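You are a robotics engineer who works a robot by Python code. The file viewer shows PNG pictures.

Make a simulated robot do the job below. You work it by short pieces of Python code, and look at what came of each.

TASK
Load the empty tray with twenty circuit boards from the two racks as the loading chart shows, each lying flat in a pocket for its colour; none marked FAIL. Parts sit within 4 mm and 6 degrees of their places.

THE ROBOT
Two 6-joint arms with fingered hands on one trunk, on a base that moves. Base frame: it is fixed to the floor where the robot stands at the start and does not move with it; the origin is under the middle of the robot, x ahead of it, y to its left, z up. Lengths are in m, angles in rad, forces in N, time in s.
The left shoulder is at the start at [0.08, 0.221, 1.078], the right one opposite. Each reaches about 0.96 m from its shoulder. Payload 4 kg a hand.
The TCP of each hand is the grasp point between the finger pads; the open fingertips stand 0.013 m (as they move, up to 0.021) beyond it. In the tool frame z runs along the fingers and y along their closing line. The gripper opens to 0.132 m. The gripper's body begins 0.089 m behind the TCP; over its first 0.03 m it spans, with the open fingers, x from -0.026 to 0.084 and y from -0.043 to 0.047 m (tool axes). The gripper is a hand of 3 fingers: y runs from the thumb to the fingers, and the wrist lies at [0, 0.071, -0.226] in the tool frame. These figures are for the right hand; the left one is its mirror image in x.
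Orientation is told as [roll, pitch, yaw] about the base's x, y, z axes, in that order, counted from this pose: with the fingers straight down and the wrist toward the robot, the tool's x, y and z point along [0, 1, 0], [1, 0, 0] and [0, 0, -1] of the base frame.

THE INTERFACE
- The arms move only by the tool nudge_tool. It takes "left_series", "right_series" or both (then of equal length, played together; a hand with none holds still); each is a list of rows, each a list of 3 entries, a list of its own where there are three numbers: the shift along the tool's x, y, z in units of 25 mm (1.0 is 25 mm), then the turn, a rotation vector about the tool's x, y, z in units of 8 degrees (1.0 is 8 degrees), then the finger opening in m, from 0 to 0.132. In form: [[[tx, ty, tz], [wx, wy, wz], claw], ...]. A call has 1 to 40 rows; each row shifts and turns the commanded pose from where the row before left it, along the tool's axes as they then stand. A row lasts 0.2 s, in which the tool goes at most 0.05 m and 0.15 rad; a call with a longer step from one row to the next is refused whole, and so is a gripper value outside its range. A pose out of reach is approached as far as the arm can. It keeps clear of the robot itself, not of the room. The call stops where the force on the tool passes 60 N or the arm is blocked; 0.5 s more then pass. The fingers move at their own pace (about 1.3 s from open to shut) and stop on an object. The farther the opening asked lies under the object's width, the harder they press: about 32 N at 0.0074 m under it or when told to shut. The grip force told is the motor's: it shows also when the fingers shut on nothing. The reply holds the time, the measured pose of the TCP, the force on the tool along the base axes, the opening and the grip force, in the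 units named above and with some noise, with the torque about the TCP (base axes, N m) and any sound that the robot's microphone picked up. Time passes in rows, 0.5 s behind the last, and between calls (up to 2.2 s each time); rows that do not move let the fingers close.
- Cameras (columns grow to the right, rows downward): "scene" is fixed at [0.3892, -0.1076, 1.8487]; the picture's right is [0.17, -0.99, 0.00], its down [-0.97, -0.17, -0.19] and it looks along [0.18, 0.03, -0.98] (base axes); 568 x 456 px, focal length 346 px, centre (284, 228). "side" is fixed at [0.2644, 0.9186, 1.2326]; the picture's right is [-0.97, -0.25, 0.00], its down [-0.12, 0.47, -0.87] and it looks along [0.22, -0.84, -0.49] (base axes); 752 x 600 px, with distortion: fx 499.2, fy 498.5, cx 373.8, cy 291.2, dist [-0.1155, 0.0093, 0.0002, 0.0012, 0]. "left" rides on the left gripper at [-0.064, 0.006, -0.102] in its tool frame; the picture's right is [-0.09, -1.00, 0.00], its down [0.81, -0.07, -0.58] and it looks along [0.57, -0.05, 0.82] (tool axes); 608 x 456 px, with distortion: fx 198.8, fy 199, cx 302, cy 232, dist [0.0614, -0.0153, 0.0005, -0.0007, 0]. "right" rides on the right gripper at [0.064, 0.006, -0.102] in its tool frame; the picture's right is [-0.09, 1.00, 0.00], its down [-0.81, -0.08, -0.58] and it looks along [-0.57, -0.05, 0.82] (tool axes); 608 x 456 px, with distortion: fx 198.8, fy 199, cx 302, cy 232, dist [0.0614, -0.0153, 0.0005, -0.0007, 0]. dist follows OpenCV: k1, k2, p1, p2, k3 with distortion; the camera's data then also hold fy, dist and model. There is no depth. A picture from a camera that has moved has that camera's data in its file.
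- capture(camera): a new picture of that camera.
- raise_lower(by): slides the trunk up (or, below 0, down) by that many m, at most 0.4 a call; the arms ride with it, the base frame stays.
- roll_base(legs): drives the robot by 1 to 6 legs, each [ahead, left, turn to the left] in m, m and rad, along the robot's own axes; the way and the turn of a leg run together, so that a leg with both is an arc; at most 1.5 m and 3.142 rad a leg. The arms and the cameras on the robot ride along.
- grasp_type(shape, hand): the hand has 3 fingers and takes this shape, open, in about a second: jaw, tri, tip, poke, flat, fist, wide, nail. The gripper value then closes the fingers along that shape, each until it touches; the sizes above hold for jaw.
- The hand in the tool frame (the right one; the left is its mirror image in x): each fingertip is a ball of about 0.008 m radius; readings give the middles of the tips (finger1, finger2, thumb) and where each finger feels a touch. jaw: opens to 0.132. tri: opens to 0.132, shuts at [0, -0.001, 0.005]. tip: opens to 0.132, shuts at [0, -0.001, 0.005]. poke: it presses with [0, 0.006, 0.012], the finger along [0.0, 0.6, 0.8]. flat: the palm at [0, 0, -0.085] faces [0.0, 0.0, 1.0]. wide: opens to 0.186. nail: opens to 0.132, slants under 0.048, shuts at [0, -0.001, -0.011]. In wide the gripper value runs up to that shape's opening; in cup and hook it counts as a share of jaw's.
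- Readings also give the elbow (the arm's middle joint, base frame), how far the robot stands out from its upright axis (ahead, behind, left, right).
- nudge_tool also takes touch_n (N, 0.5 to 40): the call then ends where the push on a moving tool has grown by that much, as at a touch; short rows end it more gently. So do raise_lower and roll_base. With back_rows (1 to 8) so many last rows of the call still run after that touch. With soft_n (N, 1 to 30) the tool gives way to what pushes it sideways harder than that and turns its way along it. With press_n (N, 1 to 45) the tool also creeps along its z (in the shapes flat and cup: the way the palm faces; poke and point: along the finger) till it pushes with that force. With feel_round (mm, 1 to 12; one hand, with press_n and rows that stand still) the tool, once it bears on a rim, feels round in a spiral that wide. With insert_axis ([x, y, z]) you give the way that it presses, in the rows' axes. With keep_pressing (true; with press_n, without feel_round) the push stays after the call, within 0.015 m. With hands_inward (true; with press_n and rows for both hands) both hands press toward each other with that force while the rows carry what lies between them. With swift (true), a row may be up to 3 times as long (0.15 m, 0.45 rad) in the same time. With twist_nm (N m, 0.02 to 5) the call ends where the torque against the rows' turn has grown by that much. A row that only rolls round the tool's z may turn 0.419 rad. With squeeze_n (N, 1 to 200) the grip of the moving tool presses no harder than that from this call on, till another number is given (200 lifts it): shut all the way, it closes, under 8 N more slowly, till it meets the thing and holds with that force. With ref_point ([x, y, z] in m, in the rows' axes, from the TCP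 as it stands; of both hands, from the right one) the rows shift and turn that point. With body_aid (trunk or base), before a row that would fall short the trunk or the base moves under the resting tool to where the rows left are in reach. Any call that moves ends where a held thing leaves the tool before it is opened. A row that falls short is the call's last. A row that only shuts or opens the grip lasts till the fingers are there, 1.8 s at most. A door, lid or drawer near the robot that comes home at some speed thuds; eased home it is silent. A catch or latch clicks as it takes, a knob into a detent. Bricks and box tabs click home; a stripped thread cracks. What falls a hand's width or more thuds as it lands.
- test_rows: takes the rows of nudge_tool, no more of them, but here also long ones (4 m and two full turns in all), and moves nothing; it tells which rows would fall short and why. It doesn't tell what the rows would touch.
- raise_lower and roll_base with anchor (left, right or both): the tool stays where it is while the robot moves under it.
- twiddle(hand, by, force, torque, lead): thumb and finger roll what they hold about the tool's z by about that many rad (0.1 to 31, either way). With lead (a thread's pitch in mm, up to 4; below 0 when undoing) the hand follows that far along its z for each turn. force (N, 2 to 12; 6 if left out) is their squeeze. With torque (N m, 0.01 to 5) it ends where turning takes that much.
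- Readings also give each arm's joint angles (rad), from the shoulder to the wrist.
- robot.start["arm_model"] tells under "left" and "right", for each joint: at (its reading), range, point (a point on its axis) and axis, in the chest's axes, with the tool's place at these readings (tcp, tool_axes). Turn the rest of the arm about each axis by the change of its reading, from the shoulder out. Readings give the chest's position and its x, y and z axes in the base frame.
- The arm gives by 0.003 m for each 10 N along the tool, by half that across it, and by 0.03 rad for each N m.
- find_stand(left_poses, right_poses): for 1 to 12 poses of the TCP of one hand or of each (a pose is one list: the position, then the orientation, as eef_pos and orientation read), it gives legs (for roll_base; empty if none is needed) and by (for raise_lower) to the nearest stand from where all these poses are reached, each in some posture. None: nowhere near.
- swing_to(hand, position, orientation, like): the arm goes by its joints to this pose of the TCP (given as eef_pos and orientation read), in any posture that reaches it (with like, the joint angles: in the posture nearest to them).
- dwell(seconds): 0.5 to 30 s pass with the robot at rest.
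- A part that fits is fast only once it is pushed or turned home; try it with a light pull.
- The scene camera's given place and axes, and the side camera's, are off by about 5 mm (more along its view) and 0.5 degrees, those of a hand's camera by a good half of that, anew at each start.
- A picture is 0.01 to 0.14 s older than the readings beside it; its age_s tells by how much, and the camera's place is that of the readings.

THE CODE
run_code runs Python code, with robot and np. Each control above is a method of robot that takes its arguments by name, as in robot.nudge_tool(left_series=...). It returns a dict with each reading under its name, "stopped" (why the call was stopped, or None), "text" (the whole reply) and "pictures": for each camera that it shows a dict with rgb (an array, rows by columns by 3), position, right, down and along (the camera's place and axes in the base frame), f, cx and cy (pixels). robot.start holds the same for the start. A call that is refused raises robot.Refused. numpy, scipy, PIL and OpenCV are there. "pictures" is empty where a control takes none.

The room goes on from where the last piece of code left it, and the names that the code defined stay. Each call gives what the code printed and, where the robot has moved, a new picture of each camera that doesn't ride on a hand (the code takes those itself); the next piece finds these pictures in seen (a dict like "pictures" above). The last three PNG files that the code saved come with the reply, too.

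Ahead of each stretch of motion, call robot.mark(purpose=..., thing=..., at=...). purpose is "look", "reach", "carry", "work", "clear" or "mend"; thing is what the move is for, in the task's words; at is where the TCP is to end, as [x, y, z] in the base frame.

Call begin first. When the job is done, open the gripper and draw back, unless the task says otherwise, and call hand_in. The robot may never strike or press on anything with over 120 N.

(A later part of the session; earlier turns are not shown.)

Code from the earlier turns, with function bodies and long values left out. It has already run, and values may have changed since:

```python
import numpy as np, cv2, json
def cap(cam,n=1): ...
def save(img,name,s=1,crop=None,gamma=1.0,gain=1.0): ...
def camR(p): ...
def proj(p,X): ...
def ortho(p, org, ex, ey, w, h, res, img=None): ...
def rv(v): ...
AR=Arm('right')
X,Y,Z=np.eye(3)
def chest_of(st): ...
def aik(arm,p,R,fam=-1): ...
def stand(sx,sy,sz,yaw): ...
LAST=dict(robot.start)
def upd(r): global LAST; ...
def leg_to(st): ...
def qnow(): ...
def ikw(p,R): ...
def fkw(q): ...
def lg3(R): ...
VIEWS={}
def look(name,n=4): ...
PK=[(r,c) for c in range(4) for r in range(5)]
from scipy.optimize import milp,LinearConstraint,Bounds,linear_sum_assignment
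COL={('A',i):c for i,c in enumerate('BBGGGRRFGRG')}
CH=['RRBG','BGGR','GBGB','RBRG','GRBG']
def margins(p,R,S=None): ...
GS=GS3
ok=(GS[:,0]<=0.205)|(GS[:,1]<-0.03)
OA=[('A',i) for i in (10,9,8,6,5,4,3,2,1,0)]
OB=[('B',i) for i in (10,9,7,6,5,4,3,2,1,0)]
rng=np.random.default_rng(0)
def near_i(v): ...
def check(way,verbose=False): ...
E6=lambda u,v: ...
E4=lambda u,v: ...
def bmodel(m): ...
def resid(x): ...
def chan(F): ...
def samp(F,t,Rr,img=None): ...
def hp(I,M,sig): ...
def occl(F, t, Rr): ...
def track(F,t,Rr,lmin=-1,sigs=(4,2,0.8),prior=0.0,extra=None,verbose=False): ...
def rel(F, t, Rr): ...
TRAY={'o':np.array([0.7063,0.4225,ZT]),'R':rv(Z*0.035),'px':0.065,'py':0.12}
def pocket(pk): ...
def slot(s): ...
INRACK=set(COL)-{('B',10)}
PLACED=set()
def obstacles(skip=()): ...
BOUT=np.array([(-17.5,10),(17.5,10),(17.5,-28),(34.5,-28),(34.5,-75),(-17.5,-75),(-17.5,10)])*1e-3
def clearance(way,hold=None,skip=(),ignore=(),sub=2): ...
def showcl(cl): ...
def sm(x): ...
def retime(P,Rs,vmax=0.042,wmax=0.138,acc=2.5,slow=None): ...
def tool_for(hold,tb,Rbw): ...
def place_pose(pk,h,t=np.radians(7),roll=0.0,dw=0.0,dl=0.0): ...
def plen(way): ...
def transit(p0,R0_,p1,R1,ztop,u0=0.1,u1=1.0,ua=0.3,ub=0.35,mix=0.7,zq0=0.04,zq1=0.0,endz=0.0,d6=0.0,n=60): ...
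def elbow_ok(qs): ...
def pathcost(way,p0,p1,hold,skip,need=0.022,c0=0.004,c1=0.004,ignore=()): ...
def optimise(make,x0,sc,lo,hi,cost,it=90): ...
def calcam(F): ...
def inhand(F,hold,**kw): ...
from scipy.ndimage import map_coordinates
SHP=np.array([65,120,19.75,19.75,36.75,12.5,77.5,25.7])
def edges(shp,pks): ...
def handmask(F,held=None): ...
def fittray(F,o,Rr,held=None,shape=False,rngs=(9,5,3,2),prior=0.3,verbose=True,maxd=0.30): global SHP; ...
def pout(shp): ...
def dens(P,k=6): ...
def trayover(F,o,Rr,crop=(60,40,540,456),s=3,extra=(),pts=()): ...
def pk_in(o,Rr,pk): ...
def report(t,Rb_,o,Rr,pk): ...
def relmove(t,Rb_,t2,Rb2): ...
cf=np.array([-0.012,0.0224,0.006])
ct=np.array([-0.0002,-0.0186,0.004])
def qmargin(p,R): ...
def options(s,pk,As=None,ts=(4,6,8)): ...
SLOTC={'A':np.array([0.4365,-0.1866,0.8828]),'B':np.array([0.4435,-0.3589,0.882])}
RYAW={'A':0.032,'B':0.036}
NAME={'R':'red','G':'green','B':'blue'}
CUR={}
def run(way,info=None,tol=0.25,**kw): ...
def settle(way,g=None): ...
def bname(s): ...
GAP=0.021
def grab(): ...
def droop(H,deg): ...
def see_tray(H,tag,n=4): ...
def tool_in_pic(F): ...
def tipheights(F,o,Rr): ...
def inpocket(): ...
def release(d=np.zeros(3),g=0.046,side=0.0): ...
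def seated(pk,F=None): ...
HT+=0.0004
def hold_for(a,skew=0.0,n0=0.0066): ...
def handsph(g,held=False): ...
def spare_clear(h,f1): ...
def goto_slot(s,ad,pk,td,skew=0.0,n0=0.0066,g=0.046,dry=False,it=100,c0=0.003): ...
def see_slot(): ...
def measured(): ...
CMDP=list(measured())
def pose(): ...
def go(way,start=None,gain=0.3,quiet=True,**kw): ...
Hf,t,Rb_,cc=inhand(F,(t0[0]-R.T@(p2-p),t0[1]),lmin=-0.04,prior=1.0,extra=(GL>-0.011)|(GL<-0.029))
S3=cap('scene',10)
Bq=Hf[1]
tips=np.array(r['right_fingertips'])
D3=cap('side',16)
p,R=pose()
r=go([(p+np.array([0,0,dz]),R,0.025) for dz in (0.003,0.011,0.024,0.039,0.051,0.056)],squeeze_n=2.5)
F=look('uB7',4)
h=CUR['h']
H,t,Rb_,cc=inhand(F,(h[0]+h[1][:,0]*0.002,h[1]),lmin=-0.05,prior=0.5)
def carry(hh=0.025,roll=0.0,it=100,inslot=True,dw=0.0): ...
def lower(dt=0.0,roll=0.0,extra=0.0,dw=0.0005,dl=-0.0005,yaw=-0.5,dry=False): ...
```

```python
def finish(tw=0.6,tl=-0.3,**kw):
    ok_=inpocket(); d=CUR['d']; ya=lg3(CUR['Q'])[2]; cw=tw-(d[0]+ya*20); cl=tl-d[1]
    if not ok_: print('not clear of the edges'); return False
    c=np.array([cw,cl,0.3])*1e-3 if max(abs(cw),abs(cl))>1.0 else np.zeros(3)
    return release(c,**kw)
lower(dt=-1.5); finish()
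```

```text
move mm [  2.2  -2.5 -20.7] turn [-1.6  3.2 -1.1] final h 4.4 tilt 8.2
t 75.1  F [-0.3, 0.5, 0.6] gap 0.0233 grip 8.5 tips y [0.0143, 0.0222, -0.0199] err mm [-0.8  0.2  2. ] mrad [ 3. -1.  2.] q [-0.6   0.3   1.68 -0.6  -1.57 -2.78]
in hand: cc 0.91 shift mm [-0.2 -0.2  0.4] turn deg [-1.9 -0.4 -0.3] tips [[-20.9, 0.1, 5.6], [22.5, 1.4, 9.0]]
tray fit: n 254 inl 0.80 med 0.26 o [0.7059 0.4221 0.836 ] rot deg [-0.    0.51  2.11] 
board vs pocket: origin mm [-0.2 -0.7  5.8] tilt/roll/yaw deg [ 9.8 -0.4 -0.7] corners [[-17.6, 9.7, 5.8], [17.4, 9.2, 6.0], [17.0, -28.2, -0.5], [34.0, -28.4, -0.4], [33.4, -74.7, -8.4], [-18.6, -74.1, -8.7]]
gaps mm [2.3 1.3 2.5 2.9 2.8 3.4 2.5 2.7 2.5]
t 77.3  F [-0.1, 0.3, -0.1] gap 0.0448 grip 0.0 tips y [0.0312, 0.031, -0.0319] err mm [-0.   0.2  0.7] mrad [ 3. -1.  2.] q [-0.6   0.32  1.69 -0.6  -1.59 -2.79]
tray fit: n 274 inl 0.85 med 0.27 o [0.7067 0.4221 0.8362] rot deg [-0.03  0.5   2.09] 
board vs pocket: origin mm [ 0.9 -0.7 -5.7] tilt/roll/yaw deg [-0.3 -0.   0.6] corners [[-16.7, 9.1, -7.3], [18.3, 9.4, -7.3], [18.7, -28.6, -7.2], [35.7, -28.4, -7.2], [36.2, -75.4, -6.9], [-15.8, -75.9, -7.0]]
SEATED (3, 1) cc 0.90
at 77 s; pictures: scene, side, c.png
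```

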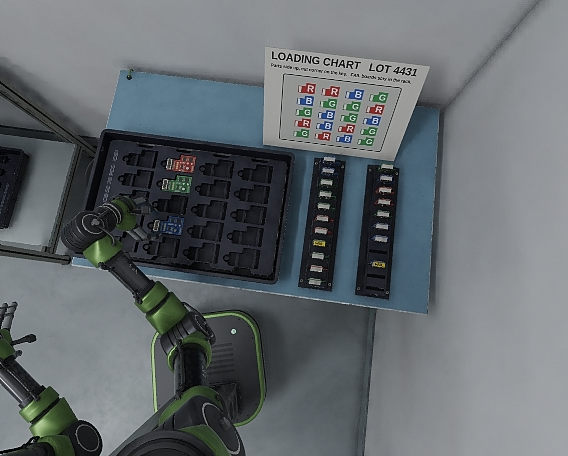

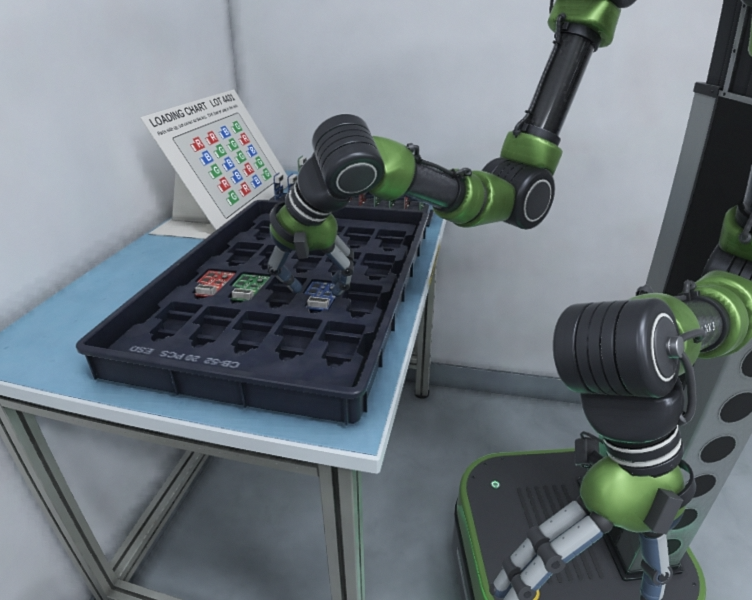

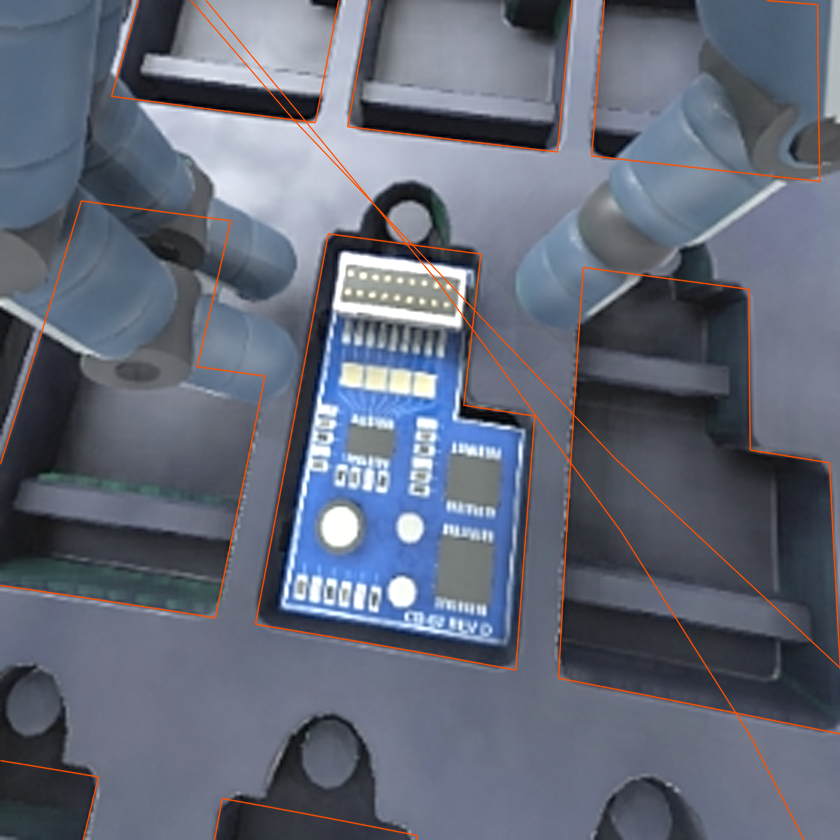

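```python
_proj=proj
def proj(p,Xw):
    uv=_proj(p,Xw)
    if 'dist' in p and p['f']<250:
        c=(np.atleast_2d(Xw)-np.array(p['position']))@camR(p); bad=(c[:,2]<=0)|((c[:,0]**2+c[:,1]**2)>3.6*c[:,2]**2); uv[bad]=5000
    return uv
def rimprofile(F,o,Rr,Lr):
    # brightness against the viewing angle in the W-N plane
    c=Rr.T@(F['position']-o); Ws=np.arange(-0.42,-0.27,0.0003); out=[]
    for L in Lr: 
        uv=proj(F,np.c_[Ws,np.full(len(Ws),L),np.zeros(len(Ws))]@Rr.T+o); out.append(map_coordinates(F['rgb'].mean(2),uv.T[::-1],order=1,cval=np.nan))
    return c,Ws,np.nanmean(out,0)
import warnings; warnings.filterwarnings('ignore')
ims=[]
for n in ('v7','r01','h31','r31'):
    F=VIEWS[n]; o,Rr,_=fittray(F,TRAY['o'],TRAY['R'],verbose=False); c=Rr.T@(F['position']-o); print(n,(c*1000).round(1))
    ims.append(ortho(F,o+Rr@np.array([-0.40,-0.17,0]),Rr[:,0],-Rr[:,1],0.14,0.025,0.0001))
save(np.vstack(ims),'a.png',gamma=0.7,gain=2)
save(VIEWS['r31']['rgb'],'b.png',2,gamma=0.8,gain=1.5)
```

```text
v7 [-46.4 -87.2 167.6]
r01 [  23.2 -124.2  146.9]
h31 [-196.7 -148.2  157.5]
r31 [-187.3 -147.4  148.5]
at 77 s; pictures: a.png, b.png
```

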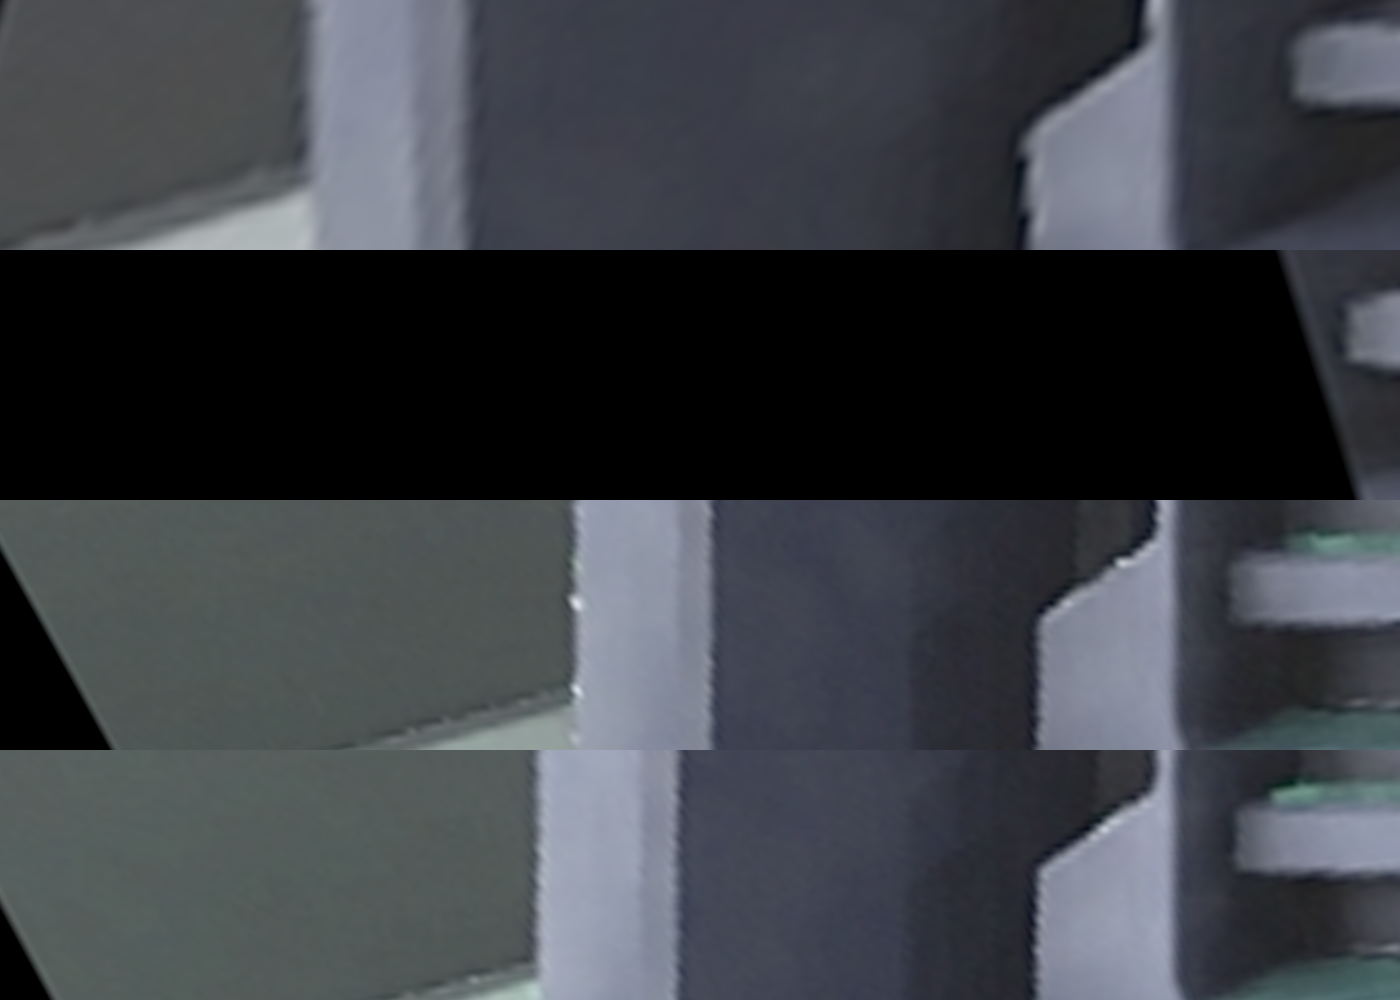

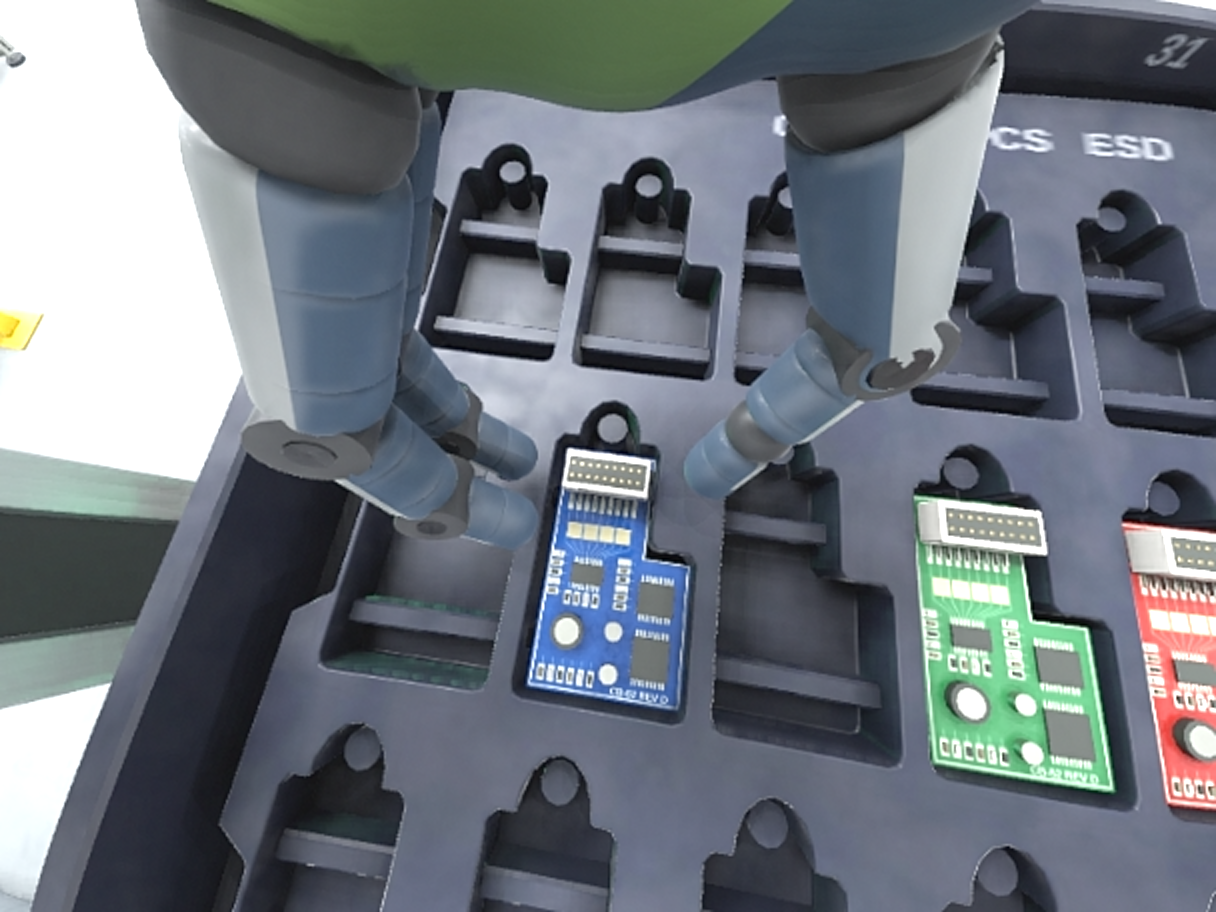

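```python
TRAY.update(o=np.array([0.7066,0.4224,0.8374]),R=rv(Z*np.radians(1.95)))
def obstacles(skip=()):
    ob=[]
    def box(o,Rr,lo,hi,nm): lo=np.array(lo)*1e-3;hi=np.array(hi)*1e-3; ob.append((o+Rr@((lo+hi)/2),Rr,(hi-lo)/2,nm))
    for s in INRACK:
        if s in skip: continue
        o,Rr=slot(s); box(o,Rr,(-17.5,-75,-1.6),(17.5,10,0),s); box(o,Rr,(-17.5,-75,-1.6),(34.5,-28,2),s); box(o,Rr,(-15.5,-6.7,0),(15.5,6.7,11),s)
    for k in 'AB': box(SLOTC[k],rv(Z*RYAW[k]),(-28,-42,-85),(385,24,-47),'rack'+k)
    o,Rr=pocket((0,0))
    box(o,Rr,(-318,-504,-40),(82,97,0),'insert')
    box(o,Rr,(-318,-504,-40),(-308.5,97,26),'rim near'); box(o,Rr,(71,-504,-40),(82,97,26),'rim far')
    box(o,Rr,(-318,85,-40),(82,97,26),'rim left'); box(o,Rr,(-318,-505,-40),(82,-492,26),'rim right')
    for pk in PLACED: o,Rr=pocket(pk); box(o,Rr,(-16.5,-7.7,0),(16.5,7.7,6),pk)
    box(np.array([0.358,0,0.80]),np.eye(3),(0,-520,-40),(700,550,0),'table')
    box(np.array([0.840,-0.17,0.80]),rv(Z*0.04)@rv(Y*np.arctan2(0.147,0.267)),(-3,-215,0),(30,215,310),'chart')
    box(np.array([0,-0.585,0]),np.eye(3),(-1000,-100,0),(1500,0,2000),'wall')
    return ob
REM=[s for s in OA+OB if s in INRACK]; RPK=[p for p in PK if p not in PLACED]
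AS=(32,36,40,44,48,52,56,63); ALLOW={}
_ikw=ikw; ikw=lambda p,R:None
for s in REM:
    skip=[q for q in INRACK if q[0]==s[0] and q[1]>=s[1] and COL[q]!='F']; cs={}
    for ad in AS: cs[ad]=round(clearance([tool_for(hold_for(np.radians(ad)),*slot(s))+(0.046,)],skip=skip)[0][0]*1000)
    ALLOW[s]=[(63,8)] if s==('A',6) else [(ad,sk) for ad in AS if cs[ad]>=8 and ad<=56 for sk in (0,3)]
    if s[1] in(6,5,4,3,2,0): print(s,cs)
ikw=_ikw
COMB=sorted({c for v in ALLOW.values() for c in v}); FS={};FP={}
for ad,sk in COMB:
    h=hold_for(np.radians(ad),np.radians(sk))
    for s in REM:
        if (ad,sk) in ALLOW[s]: pg,Rg_=tool_for(h,*slot(s)); FS[s,ad,sk]=np.minimum(margins(pg,Rg_),margins(pg+0.05*Z,Rg_))
    for pk in RPK:
        ro=np.radians(3+sk if pk[0]==4 else 0)
        FP[pk,ad,sk]=np.minimum(*[margins(*tool_for(h,*place_pose(pk,hh,np.radians(td),ro))) for hh,td in ((0.003,5.5),(0.025,7))])
PAIRS=[(s,p) for s in REM for p in RPK if COL[s]==CH[p[0]][p[1]]]
def pairm(s,p,i=slice(None)): return {c:np.minimum(FS[(s,)+c][i],FP[(p,)+c][i]) for c in ALLOW[s] if not(p[0]==4 and c[1]>0)}
PM=np.array([np.max(list(pairm(s,p).values()) or [-np.ones(len(GS))],0) for s,p in PAIRS]); PM[:,~ok]=-1
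def optim2(st0,ka,kb,it=15000):
    RA=[s for s in REM if s[0]=='A'];RB=[s for s in REM if s[0]=='B']; PI=np.array([[REM.index(s),RPK.index(p)] for s,p in PAIRS]); n=len(st0); N=len(REM); shape=(16,30,13)
    def bott(st,ka,kb):
        so=np.array([st[k] for k in ka+kb]); C=np.full((N,N),-1.0); C[PI[:,0],PI[:,1]]=PM[np.arange(len(PI)),so[PI[:,0]]]
        W=np.exp(-C*30); r_,c_=linear_sum_assignment(W); return np.log(W[r_,c_].sum()),C[r_,c_],c_
    st=[near_i(np.array(v)) for v in st0]; cur=bott(st,ka,kb)[0]; best=(cur,st,ka,kb)
    for t in range(it):
        s2,a2,b2=list(st),list(ka),list(kb)
        if rng.random()<0.7:
            k=rng.integers(n); ix=np.array(np.unravel_index(s2[k],shape))+rng.integers(-2,3,3)
            if (ix<0).any() or (ix>=shape).any(): continue
            s2[k]=int(np.ravel_multi_index(ix,shape))
        if rng.random()<0.45:
            l=a2 if rng.random()<.5 else b2; j=rng.integers(len(l)); l[j]=int(np.clip(l[j]+rng.choice([-1,1]),0,n-1)); l.sort()
        c=bott(s2,a2,b2)[0]
        if c<cur or rng.random()<np.exp((cur-c)/(0.4*(1-t/it)+0.01)):
            st,ka,kb,cur=s2,a2,b2,c
            if c<best[0]: best=(c,st,ka,kb)
    c,st,ka,kb=best; _,m,asg=bott(st,ka,kb); print('min',m.min().round(3))
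    for k in range(n):
        out=[]
        for j,(s,kk) in enumerate(zip(RA+RB,ka+kb)):
            if kk==k: p=RPK[asg[j]]; d=pairm(s,p,st[k]); b=max(d,key=d.get); out.append(f"{s[0]}{s[1]}{COL[s]}>{p} {b} m{d[b]:.2f}")
        print(GS[st[k]],out)
optim2([(0.17,0.07,1.38),(0.22,-0.03,1.53)],[0]*5+[1]*5,[0]+[1]*6)
optim2([(0.17,0.07,1.38),(0.22,-0.03,1.53)],[0]*5+[1]*5,[0]+[1]*6)
```

```text
('A', 6) {32: -1, 36: 0, 40: 1, 44: 1, 48: 1, 52: 2, 56: 2, 63: 3}
('A', 5) {32: 17, 36: 15, 40: 12, 44: 9, 48: 6, 52: 4, 56: 2, 63: -2}
('A', 4) {32: 25, 36: 23, 40: 16, 44: 10, 48: 7, 52: 6, 56: 6, 63: -2}
('A', 3) {32: 25, 36: 17, 40: 8, 44: -1, 48: -10, 52: -13, 56: -13, 63: -12}
('A', 2) {32: 25, 36: 24, 40: 22, 44: 21, 48: 20, 52: 18, 56: 17, 63: 11}
('A', 0) {32: 25, 36: 24, 40: 22, 44: 21, 48: 20, 52: 18, 56: 17, 63: 11}
('B', 6) {32: 17, 36: 15, 40: 12, 44: 9, 48: 6, 52: 4, 56: 2, 63: -2}
('B', 5) {32: 25, 36: 23, 40: 16, 44: 10, 48: 7, 52: 6, 56: 6, 63: -2}
('B', 4) {32: 25, 36: 17, 40: 8, 44: -1, 48: -10, 52: -13, 56: -13, 63: -12}
('B', 3) {32: 25, 36: 24, 40: 22, 44: 21, 48: 20, 52: 18, 56: 17, 63: 11}
('B', 2) {32: 25, 36: 24, 40: 22, 44: 21, 48: 20, 52: 18, 56: 17, 63: 11}
('B', 0) {32: 25, 36: 24, 40: 22, 44: 21, 48: 20, 52: 18, 56: 17, 63: 11}
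min 0.149
[0.16 0.1  1.35] ['A10G>(2, 0) (32, 3) m0.21', 'A9R>(3, 0) (44, 3) m0.20', 'A8G>(4, 0) (48, 0) m0.20', 'A6R>(0, 0) (63, 8) m0.15', 'B6B>(1, 0) (40, 3) m0.22']
[0.2  0.   1.53] ['A5R>(3, 2) (32, 0) m0.19', 'A4G>(0, 3) (40, 3) m0.19', 'A3G>(2, 2) (36, 3) m0.36', 'A2G>(1, 2) (44, 3) m0.29', 'A1B>(2, 1) (52, 3) m0.24', 'A0B>(0, 2) (56, 3) m0.26', 'B5B>(4, 2) (32, 0) m0.31', 'B4G>(4, 3) (32, 0) m0.24', 'B3R>(4, 1) (36, 0) m0.19', 'B2R>(1, 3) (32, 3) m0.23', 'B1B>(2, 3) (32, 3) m0.22', 'B0G>(3, 3) (32, 3) m0.16']
min 0.149
[0.16 0.1  1.35] ['A10G>(2, 0) (32, 3) m0.21', 'A9R>(3, 0) (44, 3) m0.20', 'A8G>(4, 0) (48, 0) m0.20', 'A6R>(0, 0) (63, 8) m0.15', 'B6B>(1, 0) (40, 3) m0.22']
[0.2  0.   1.53] ['A5R>(3, 2) (32, 0) m0.19', 'A4G>(0, 3) (40, 3) m0.19', 'A3G>(2, 2) (36, 3) m0.36', 'A2G>(1, 2) (44, 3) m0.29', 'A1B>(2, 1) (52, 3) m0.24', 'A0B>(0, 2) (56, 3) m0.26', 'B5B>(4, 2) (32, 0) m0.31', 'B4G>(4, 3) (32, 0) m0.24', 'B3R>(4, 1) (36, 0) m0.19', 'B2R>(1, 3) (32, 3) m0.23', 'B1B>(2, 3) (32, 3) m0.22', 'B0G>(3, 3) (32, 3) m0.16']
at 77 s; pictures: none, as the robot has not moved
```

```python
def restand(sx,sy,sz,purpose,thing,at,anchor=None):
    st=stand(sx,sy,sz,0.3); robot.mark(purpose=purpose,thing=thing,at=at)
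    r=upd(robot.raise_lower(by=float(st[3]-LAST['chest position'][2]))); print(r['stopped'],r['right_eef_pos'],r['left_eef_pos'])
    r=upd(robot.roll_base(legs=[leg_to(st)],**({'anchor':anchor} if anchor else {}))); print(r['stopped'],r['right_eef_pos'],r['left_eef_pos'],r['robot x, y, heading'],r['chest position'],qnow())
    CMDP[:]=list(measured())
st2=stand(0.16,0.10,1.35,0.3); c,Rc=chest_of(st2); p,R=pose(); q=aik(AR,Rc.T@(p+0.028*Z-c),Rc.T@R); print(st2,q,AR.margin(q))
anch='right' if AR.margin(q).min()>0.12 else None; print(anch)
sh=np.array([0.015,0.125,0.028]); showcl(clearance([(p+0.028*Z,R,0.046),(p+sh*[.5,.5,1],R,0.046),(p+sh,R,0.046)]))
```

```text
(np.float64(0.020173788176046703), np.float64(0.2880787879771744), 0.3, 1.35) [-0.4239  0.0602  2.0133 -0.526  -1.5724 -2.9602] [1.4436 1.2121 0.5523 2.3364 0.4347 0.0418]
None
38 41 43 | min (12, (3, 1))
at 77 s; pictures: none, as the robot has not moved
```

```python
restand(0.16,0.10,1.35,'reach',bname(('A',10)),slot(('A',10))[0].round(4).tolist())
def options(s,pk,combos,ts=(5,7,9),ro=0):
    for ad,sk in combos:
        h=hold_for(np.radians(ad),np.radians(sk)); pg,Rg_=tool_for(h,*slot(s)); ms=min(qmargin(pg,Rg_),qmargin(pg+0.05*Z,Rg_)); out=[]
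        for td in ts: out.append(float(round(min(qmargin(*tool_for(h,*place_pose(pk,hh,np.radians(td),np.radians(ro)))) for hh in (0.003,0.025)),2)))
        print(s,pk,'a',ad,'skew',sk,'slot',round(ms,2),'pocket',dict(zip(ts,out)))
options(('A',10),(2,0),[(32,3),(35,3),(38,3),(34,0)])
options(('A',9),(3,0),[(38,3),(44,3),(40,0)])
options(('A',8),(4,0),[(40,0),(44,0),(48,0),(52,0)],ro=3)
options(('A',6),(0,0),[(60,9),(63,9),(65,9)])
options(('B',6),(1,0),[(38,3),(41,3),(44,3),(44,0)])
```

```text
None [0.5201, 0.2907, 0.8982] [0.1448, 0.6559, 0.82]
None [0.5368, 0.4172, 0.8973] [0.1611, 0.7833, 0.8199] [0.0194, 0.2921, 0.301] [0.0202, 0.2924, 1.3483] [-0.595  0.318  1.693 -0.602 -1.599 -2.796]
('A', 10) (2, 0) a 32 skew 3 slot 0.24 pocket {5: 0.2, 7: 0.19, 9: 0.19}
('A', 10) (2, 0) a 35 skew 3 slot 0.21 pocket {5: 0.19, 7: 0.19, 9: 0.18}
('A', 10) (2, 0) a 38 skew 3 slot 0.17 pocket {5: 0.18, 7: 0.18, 9: 0.18}
('A', 10) (2, 0) a 34 skew 0 slot 0.15 pocket {5: 0.16, 7: 0.16, 9: 0.15}
('A', 9) (3, 0) a 38 skew 3 slot 0.23 pocket {5: 0.18, 7: 0.18, 9: 0.18}
('A', 9) (3, 0) a 44 skew 3 slot 0.22 pocket {5: 0.19, 7: 0.19, 9: 0.19}
('A', 9) (3, 0) a 40 skew 0 slot 0.2 pocket {5: 0.15, 7: 0.15, 9: 0.16}
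('A', 8) (4, 0) a 40 skew 0 slot 0.27 pocket {5: 0.16, 7: 0.17, 9: 0.17}
('A', 8) (4, 0) a 44 skew 0 slot 0.25 pocket {5: 0.17, 7: 0.18, 9: 0.19}
('A', 8) (4, 0) a 48 skew 0 slot 0.2 pocket {5: 0.19, 7: 0.2, 9: 0.2}
('A', 8) (4, 0) a 52 skew 0 slot 0.12 pocket {5: 0.2, 7: 0.21, 9: 0.22}
('A', 6) (0, 0) a 60 skew 9 slot 0.22 pocket {5: 0.22, 7: 0.22, 9: 0.22}
('A', 6) (0, 0) a 63 skew 9 slot 0.15 pocket {5: 0.21, 7: 0.21, 9: 0.21}
('A', 6) (0, 0) a 65 skew 9 slot 0.1 pocket {5: 0.2, 7: 0.2, 9: 0.2}
('B', 6) (1, 0) a 38 skew 3 slot 0.32 pocket {5: 0.23, 7: 0.22, 9: 0.21}
('B', 6) (1, 0) a 41 skew 3 slot 0.29 pocket {5: 0.21, 7: 0.2, 9: 0.19}
('B', 6) (1, 0) a 44 skew 3 slot 0.25 pocket {5: 0.19, 7: 0.19, 9: 0.18}
('B', 6) (1, 0) a 44 skew 0 slot 0.16 pocket {5: 0.17, 7: 0.16, 9: 0.15}
at 80 s; pictures: scene, side
```

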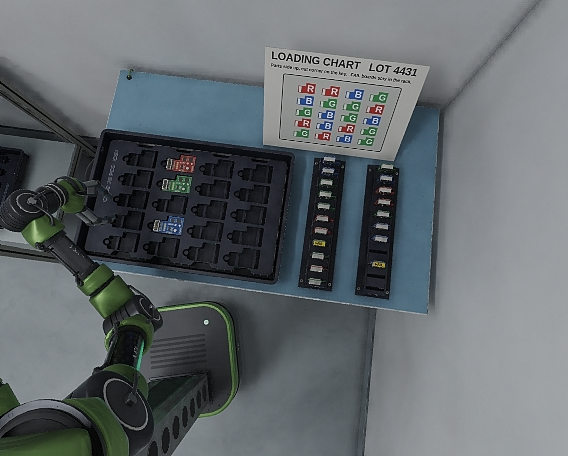

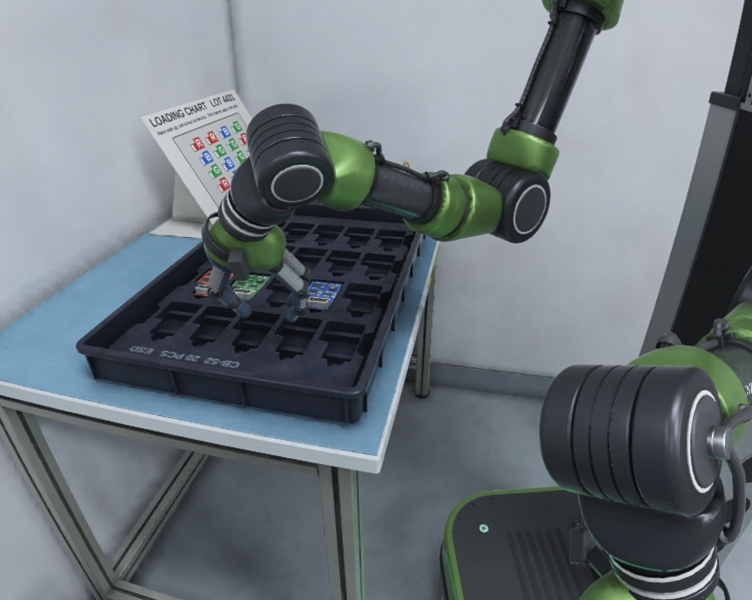

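```python
def endclear(h,pk,td=6,ro=0):
    pp,RR=tool_for(h,*place_pose(pk,0.003,np.radians(td),np.radians(ro)))
    return [(round(float(d*1000),1),w) for d,w in (clearance([(pp,RR,GAP)],(h[0]+h[1][:,2]*0.5,h[1]),ignore=('insert',))[0],clearance([(pp+0.003*Z,RR,0.036)],ignore=('insert',))[0])]
print(endclear(hold_for(np.radians(37),np.radians(2)),(2,0)))
def fetch(s,ad,pk,td=6,skew=0,roll=0,**kw):
    goto_slot(s,ad,pk,td,skew=skew,**kw)
    assert grab(),'grip doubtful'
    carry(roll=np.radians(roll),hh=0.025+roll*0.0008)
fetch(('A',10),37,(2,0),6,skew=2)
```

```text
[(30.3, (34, 'rim left')), (32.2, (34, 'rim left'))]
plan [0.926 0.046 0.373 0.207 0.246 0.17  0.64  1.   ] {'pen': 0.0, 'm': 0.151, 'dq': 0.18, 'elb': 0.113, 'n': 17, 'len': 0.624, 'cl': '49 51 54 54 56 61 63 65 67 66 59 50 44 26 14 5 6'}
t 85.0  F [-0.5, 0.2, -0.1] gap 0.0449 grip 0.0 tips y [0.0312, 0.031, -0.0319] err mm [0.9 0.5 0.5] mrad [-2.  4.  2.] q [ 1.46 -0.31  2.2   0.44 -0.94 -2.84]
slot ('A', 10) cc 0.97 board off nominal mm [ 0.  -2.1  0.2] | board rel. to grip W,L,N mm [ 3.  -0.8  0.9] deg [0.4 0.5 0. ]
t 87.0  F [1.1, -1.2, 0.9] gap 0.0241 grip 15.0 tips y [0.0092, 0.0229, -0.0175] err mm [1.4 0.4 1.2] mrad [-1.  3.  4.] q [ 1.46 -0.3   2.2   0.44 -0.95 -2.85]
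in hand: cc 0.93 shift mm [-1.6  0.1  1.1] turn deg [ 1.2 -0.5  1.3] tips [[-20.1, 0.4, 5.5], [22.0, -0.4, 6.9]]
plan [0.99  0.117 0.329 0.279 0.706 0.307 0.339] {'pen': 0.0, 'm': 0.165, 'dq': 0.18, 'elb': 0.138, 'n': 21, 'len': 0.749, 'cl': '22 19 11 12 21 38 33 33 48 43 39 36 33 31 29 27 25 23 18 17 12'}
t 93.0  F [0.1, -0.7, 0.2] gap 0.0228 grip 9.3 tips y [0.0124, 0.0226, -0.0188] err mm [0.3 1.7 0.8] mrad [0. 1. 1.] q [-0.62  0.61  1.02 -0.87 -1.61 -2.82]
in hand: cc 0.94 shift mm [ 1.4 -0.3 -1.6] turn deg [ 3.4 -1.  -0.8] tips [[-21.0, -0.0, 7.0], [22.0, 1.2, 7.8]]
tray fit: n 285 inl 0.86 med 0.20 o [0.7072 0.4224 0.8374] rot deg [0.08 0.3  1.8 ] 
board vs pocket: origin mm [ 1.6  0.9 23.9] tilt/roll/yaw deg [12.6 -1.2 -0.8] corners [[-15.7, 11.3, 24.1], [19.3, 10.7, 24.8], [18.9, -26.3, 16.5], [35.9, -26.6, 16.9], [35.3, -72.5, 6.6], [-16.7, -71.6, 5.6]]
at 93 s; pictures: scene, side, a.png, b.png
```

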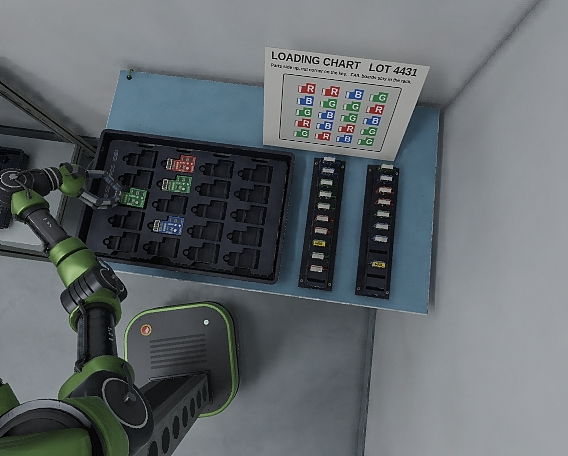

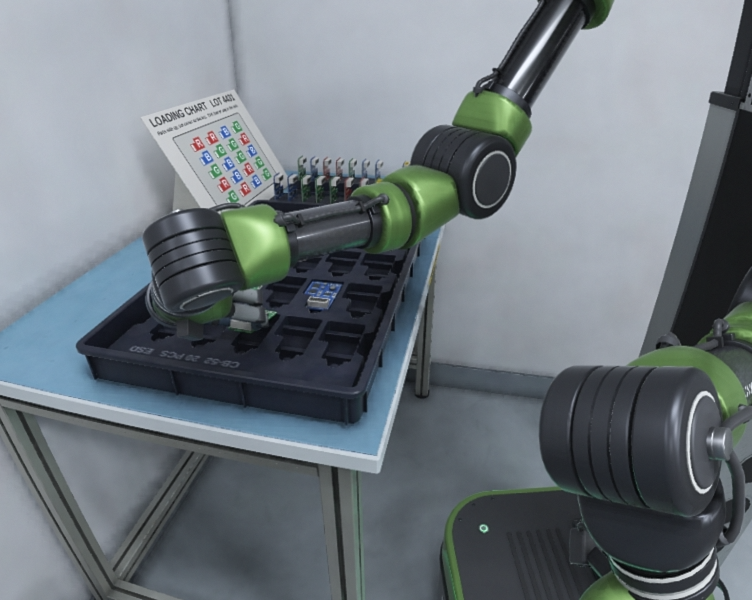

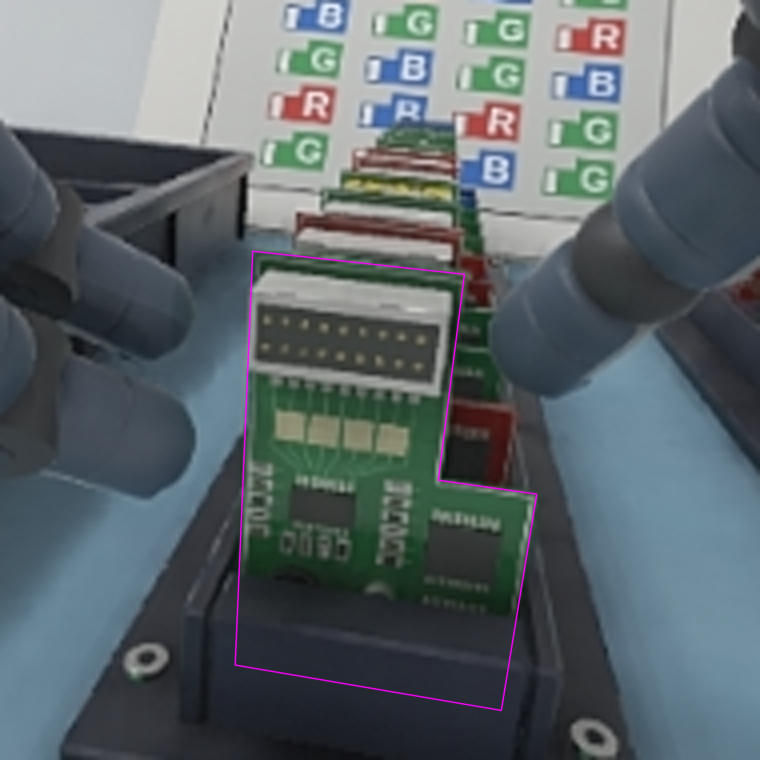

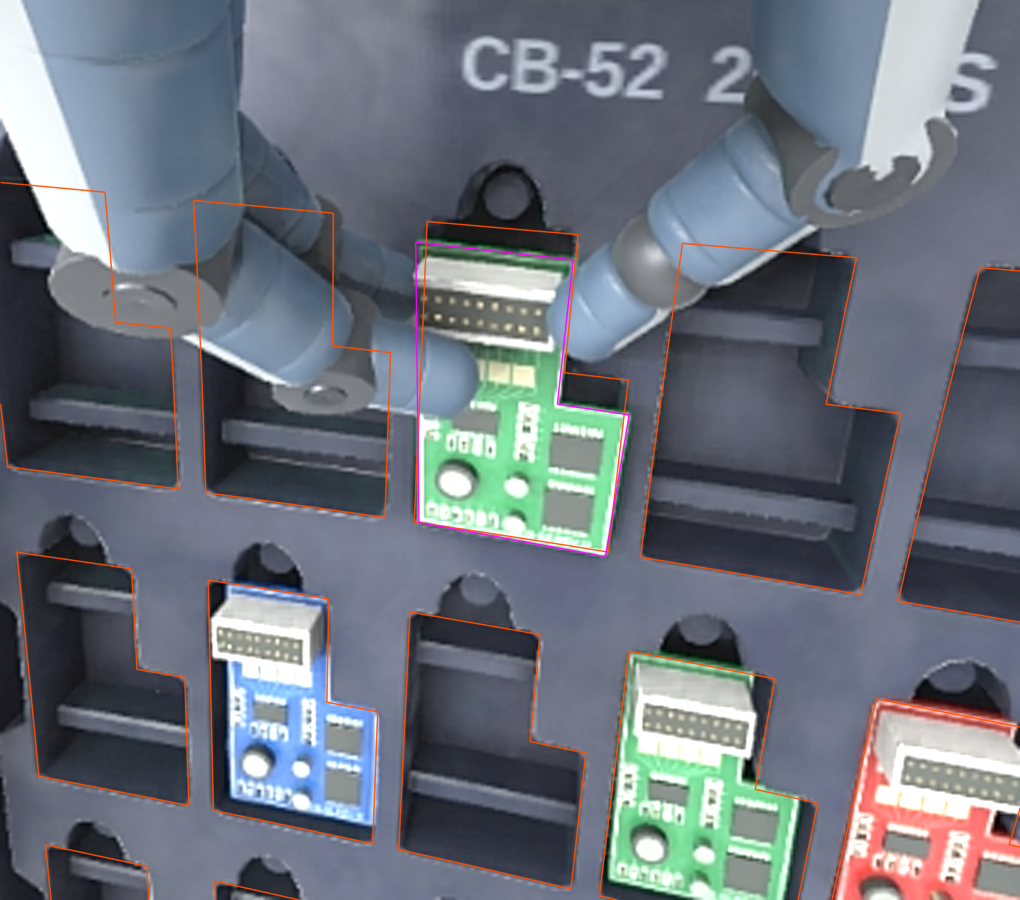

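```python
_carry_src=None
_droop=droop
def droop(H,deg): return _droop(H,5.5 if deg==3 else deg)
SLOTC['A']+=[0,-0.002,0]
lower(); okk=finish()
if okk: fetch(('A',9),42,(3,0),4,skew=2)
```

```text
move mm [ -0.9  -0.7 -20.7] turn [-0.   1.1  0.4] final h 3.2 tilt 7.1
t 94.6  F [-0.2, -0.7, -0.2] gap 0.0225 grip 7.1 tips y [0.0137, 0.0226, -0.0188] err mm [-0.2 -0.4  1.5] mrad [-2. -2.  1.] q [-0.62  0.61  0.96 -0.85 -1.58 -2.79]
in hand: cc 0.94 shift mm [ 0.1 -0.8  0.1] turn deg [-5.   0.  -0.5] tips [[-21.1, -0.0, 7.0], [21.8, -0.0, 6.6]]
tray fit: n 294 inl 0.85 med 0.17 o [0.7064 0.4211 0.8371] rot deg [-0.04  0.2   1.79] 
board vs pocket: origin mm [-0.1 -2.1  3.8] tilt/roll/yaw deg [ 7.4  0.  -0.9] corners [[-17.5, 8.3, 3.5], [17.5, 7.8, 3.5], [16.9, -29.9, -1.4], [33.9, -30.1, -1.5], [33.2, -76.7, -7.5], [-18.8, -76.0, -7.4]]
gaps mm [2.4 1.1 2.4 2.9 2.8 3.5 3.9 4.4 0.5]
not clear of the edges
at 95 s; pictures: scene, side, c.png
```

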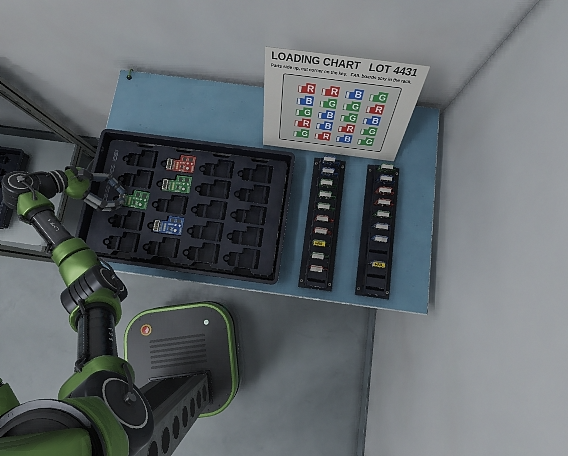

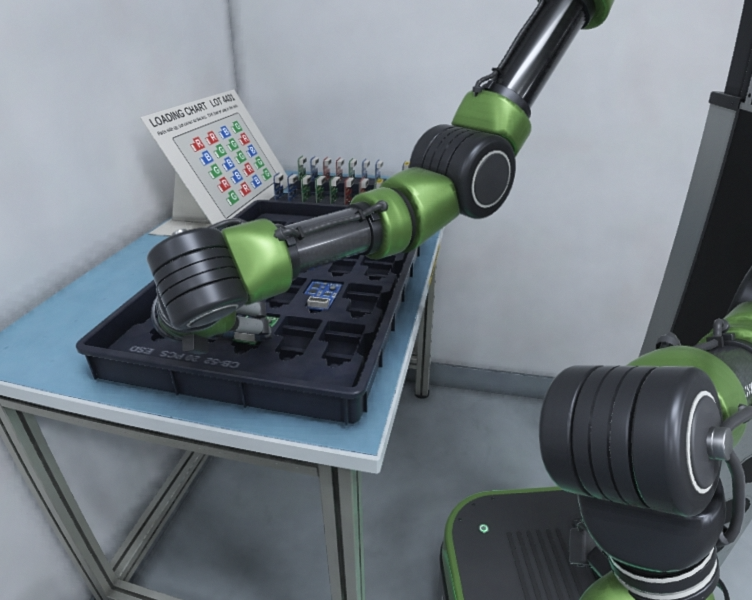

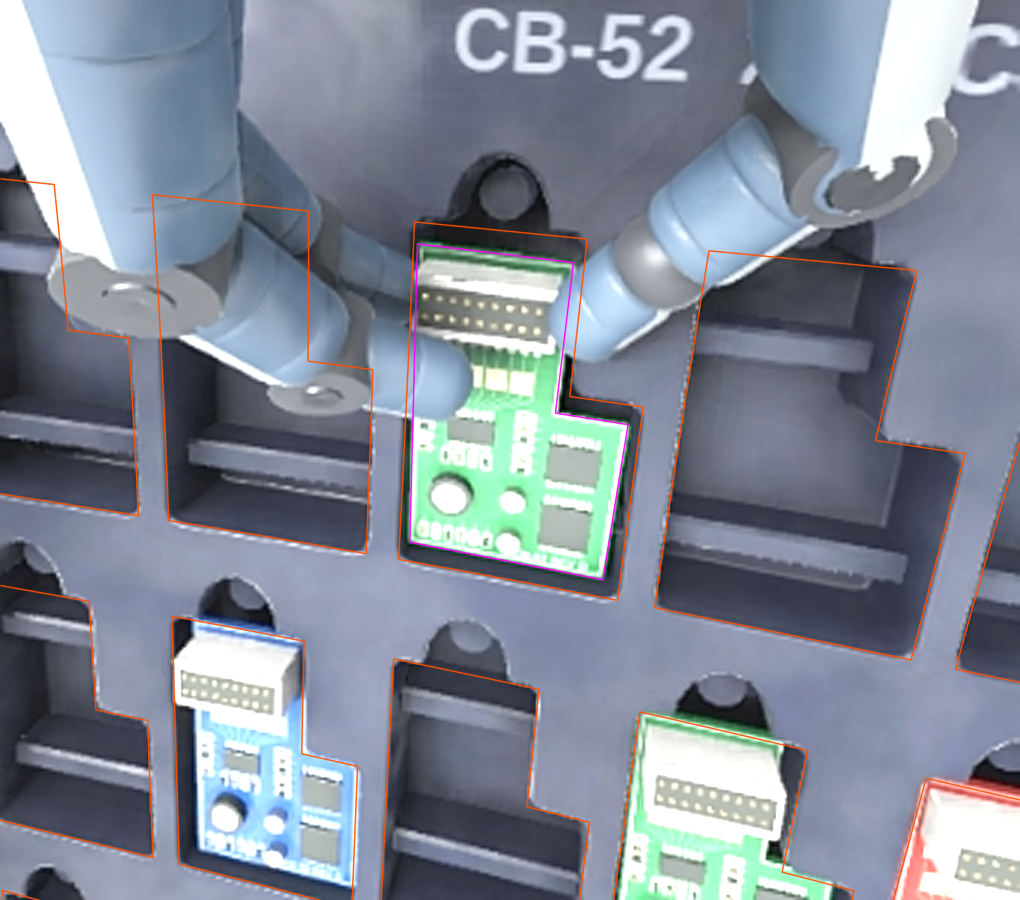

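```python
def inpocket():
    d,Q=CUR['d'],CUR['Q']; c=(np.c_[BOUT,np.full(len(BOUT),-0.0016)][:6]@Q.T)*1000+d
    gaps=[c[0,0]+SHP[2],c[5,0]+SHP[2],SHP[3]-c[1,0],SHP[3]-c[2,0],SHP[4]-c[3,0],SHP[4]-c[4,0],SHP[5]-c[:2,1].max(),-SHP[7]-c[2:4,1].max(),c[4:,1].min()+SHP[6]]
    print('gaps mm',np.round(gaps,1)); return min(gaps)>-0.2 and c[4:,2].max()<-3
okk=finish()
if okk: fetch(('A',9),42,(3,0),4,skew=2)
```

```text
gaps mm [2.4 1.1 2.4 2.9 2.8 3.5 3.9 4.4 0.5]
t 96.7  F [0.3, 0.3, 0.4] gap 0.0457 grip 0.0 tips y [0.0311, 0.0302, -0.0318] err mm [-0.   0.   0.2] mrad [-0. -2. -1.] q [-0.62  0.61  0.98 -0.85 -1.6  -2.81]
tray fit: n 289 inl 0.84 med 0.19 o [0.7057 0.4218 0.8363] rot deg [0.03 0.27 1.87] 
board vs pocket: origin mm [ 0.9 -0.5 -4.6] tilt/roll/yaw deg [ 0.2 -0.1 -0.1] corners [[-16.5, 9.6, -6.2], [18.5, 9.5, -6.2], [18.4, -28.5, -6.3], [35.4, -28.5, -6.2], [35.3, -75.5, -6.4], [-16.7, -75.4, -6.5]]
SEATED (2, 0) cc 0.94
plan [0.928 0.047 0.356 0.1   0.    0.033 0.134 0.981] {'pen': 0.0, 'm': 0.162, 'dq': 0.19, 'elb': 0.128, 'n': 19, 'len': 0.627, 'cl': '13 14 18 23 27 31 35 40 44 48 53 57 49 42 36 24 12 5 6'}
t 101.8  F [-0.1, 0.3, 0.0] gap 0.0457 grip 0.1 tips y [0.0311, 0.0307, -0.0318] err mm [-1.3 -0.3  0.8] mrad [ 4. -4.  2.] q [ 1.39 -0.29  2.14  0.47 -0.83 -2.79]
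slot ('A', 9) cc 0.95 board off nominal mm [-1.   0.6  0.3] | board rel. to grip W,L,N mm [ 0.7 -0.3 -0.7] deg [-0.   0.3  0.2]
t 104.2  F [1.1, -1.0, 1.4] gap 0.0231 grip 12.6 tips y [0.0072, 0.023, -0.0182] err mm [ 0.2  0.5 -0.1] mrad [ 3. -3.  3.] q [ 1.39 -0.29  2.13  0.47 -0.83 -2.79]
in hand: cc 0.92 shift mm [-1.1  0.3  2. ] turn deg [ 1.1 -0.9  1.8] tips [[-20.8, 1.5, 5.3], [22.1, -0.4, 5.7]]
plan [0.989 0.04  0.206 0.23  0.648 0.189 0.414] {'pen': 0.0, 'm': 0.157, 'dq': 0.18, 'elb': 0.135, 'n': 21, 'len': 0.719, 'cl': '21 16 10 15 20 44 39 40 56 51 47 44 41 38 35 33 30 24 18 18 11'}
t 110.5  F [-0.2, -0.2, -0.4] gap 0.0224 grip 5.6 tips y [0.0162, 0.0218, -0.0202] err mm [ 1.6  0.9 -1.3] mrad [-2.  1. -7.] q [-0.7   0.46  1.27 -0.84 -1.73 -2.81]
in hand: cc 0.94 shift mm [ 1.7 -0.9 -2.2] turn deg [-1.   0.3 -1.9] tips [[-21.3, 1.0, 6.9], [22.3, -0.4, 6.6]]
tray fit: n 252 inl 0.81 med 0.22 o [0.7059 0.422  0.8365] rot deg [-0.06  0.36  1.78] 
board vs pocket: origin mm [ 3.4  0.3 21.4] tilt/roll/yaw deg [ 8.5  0.2 -2.1] corners [[-13.7, 11.1, 21.4], [21.2, 9.8, 21.2], [19.9, -27.7, 15.5], [36.9, -28.3, 15.4], [35.2, -74.8, 8.4], [-16.8, -72.9, 8.8]]
at 110 s; pictures: scene, side, c.png, a.png, b.png
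```

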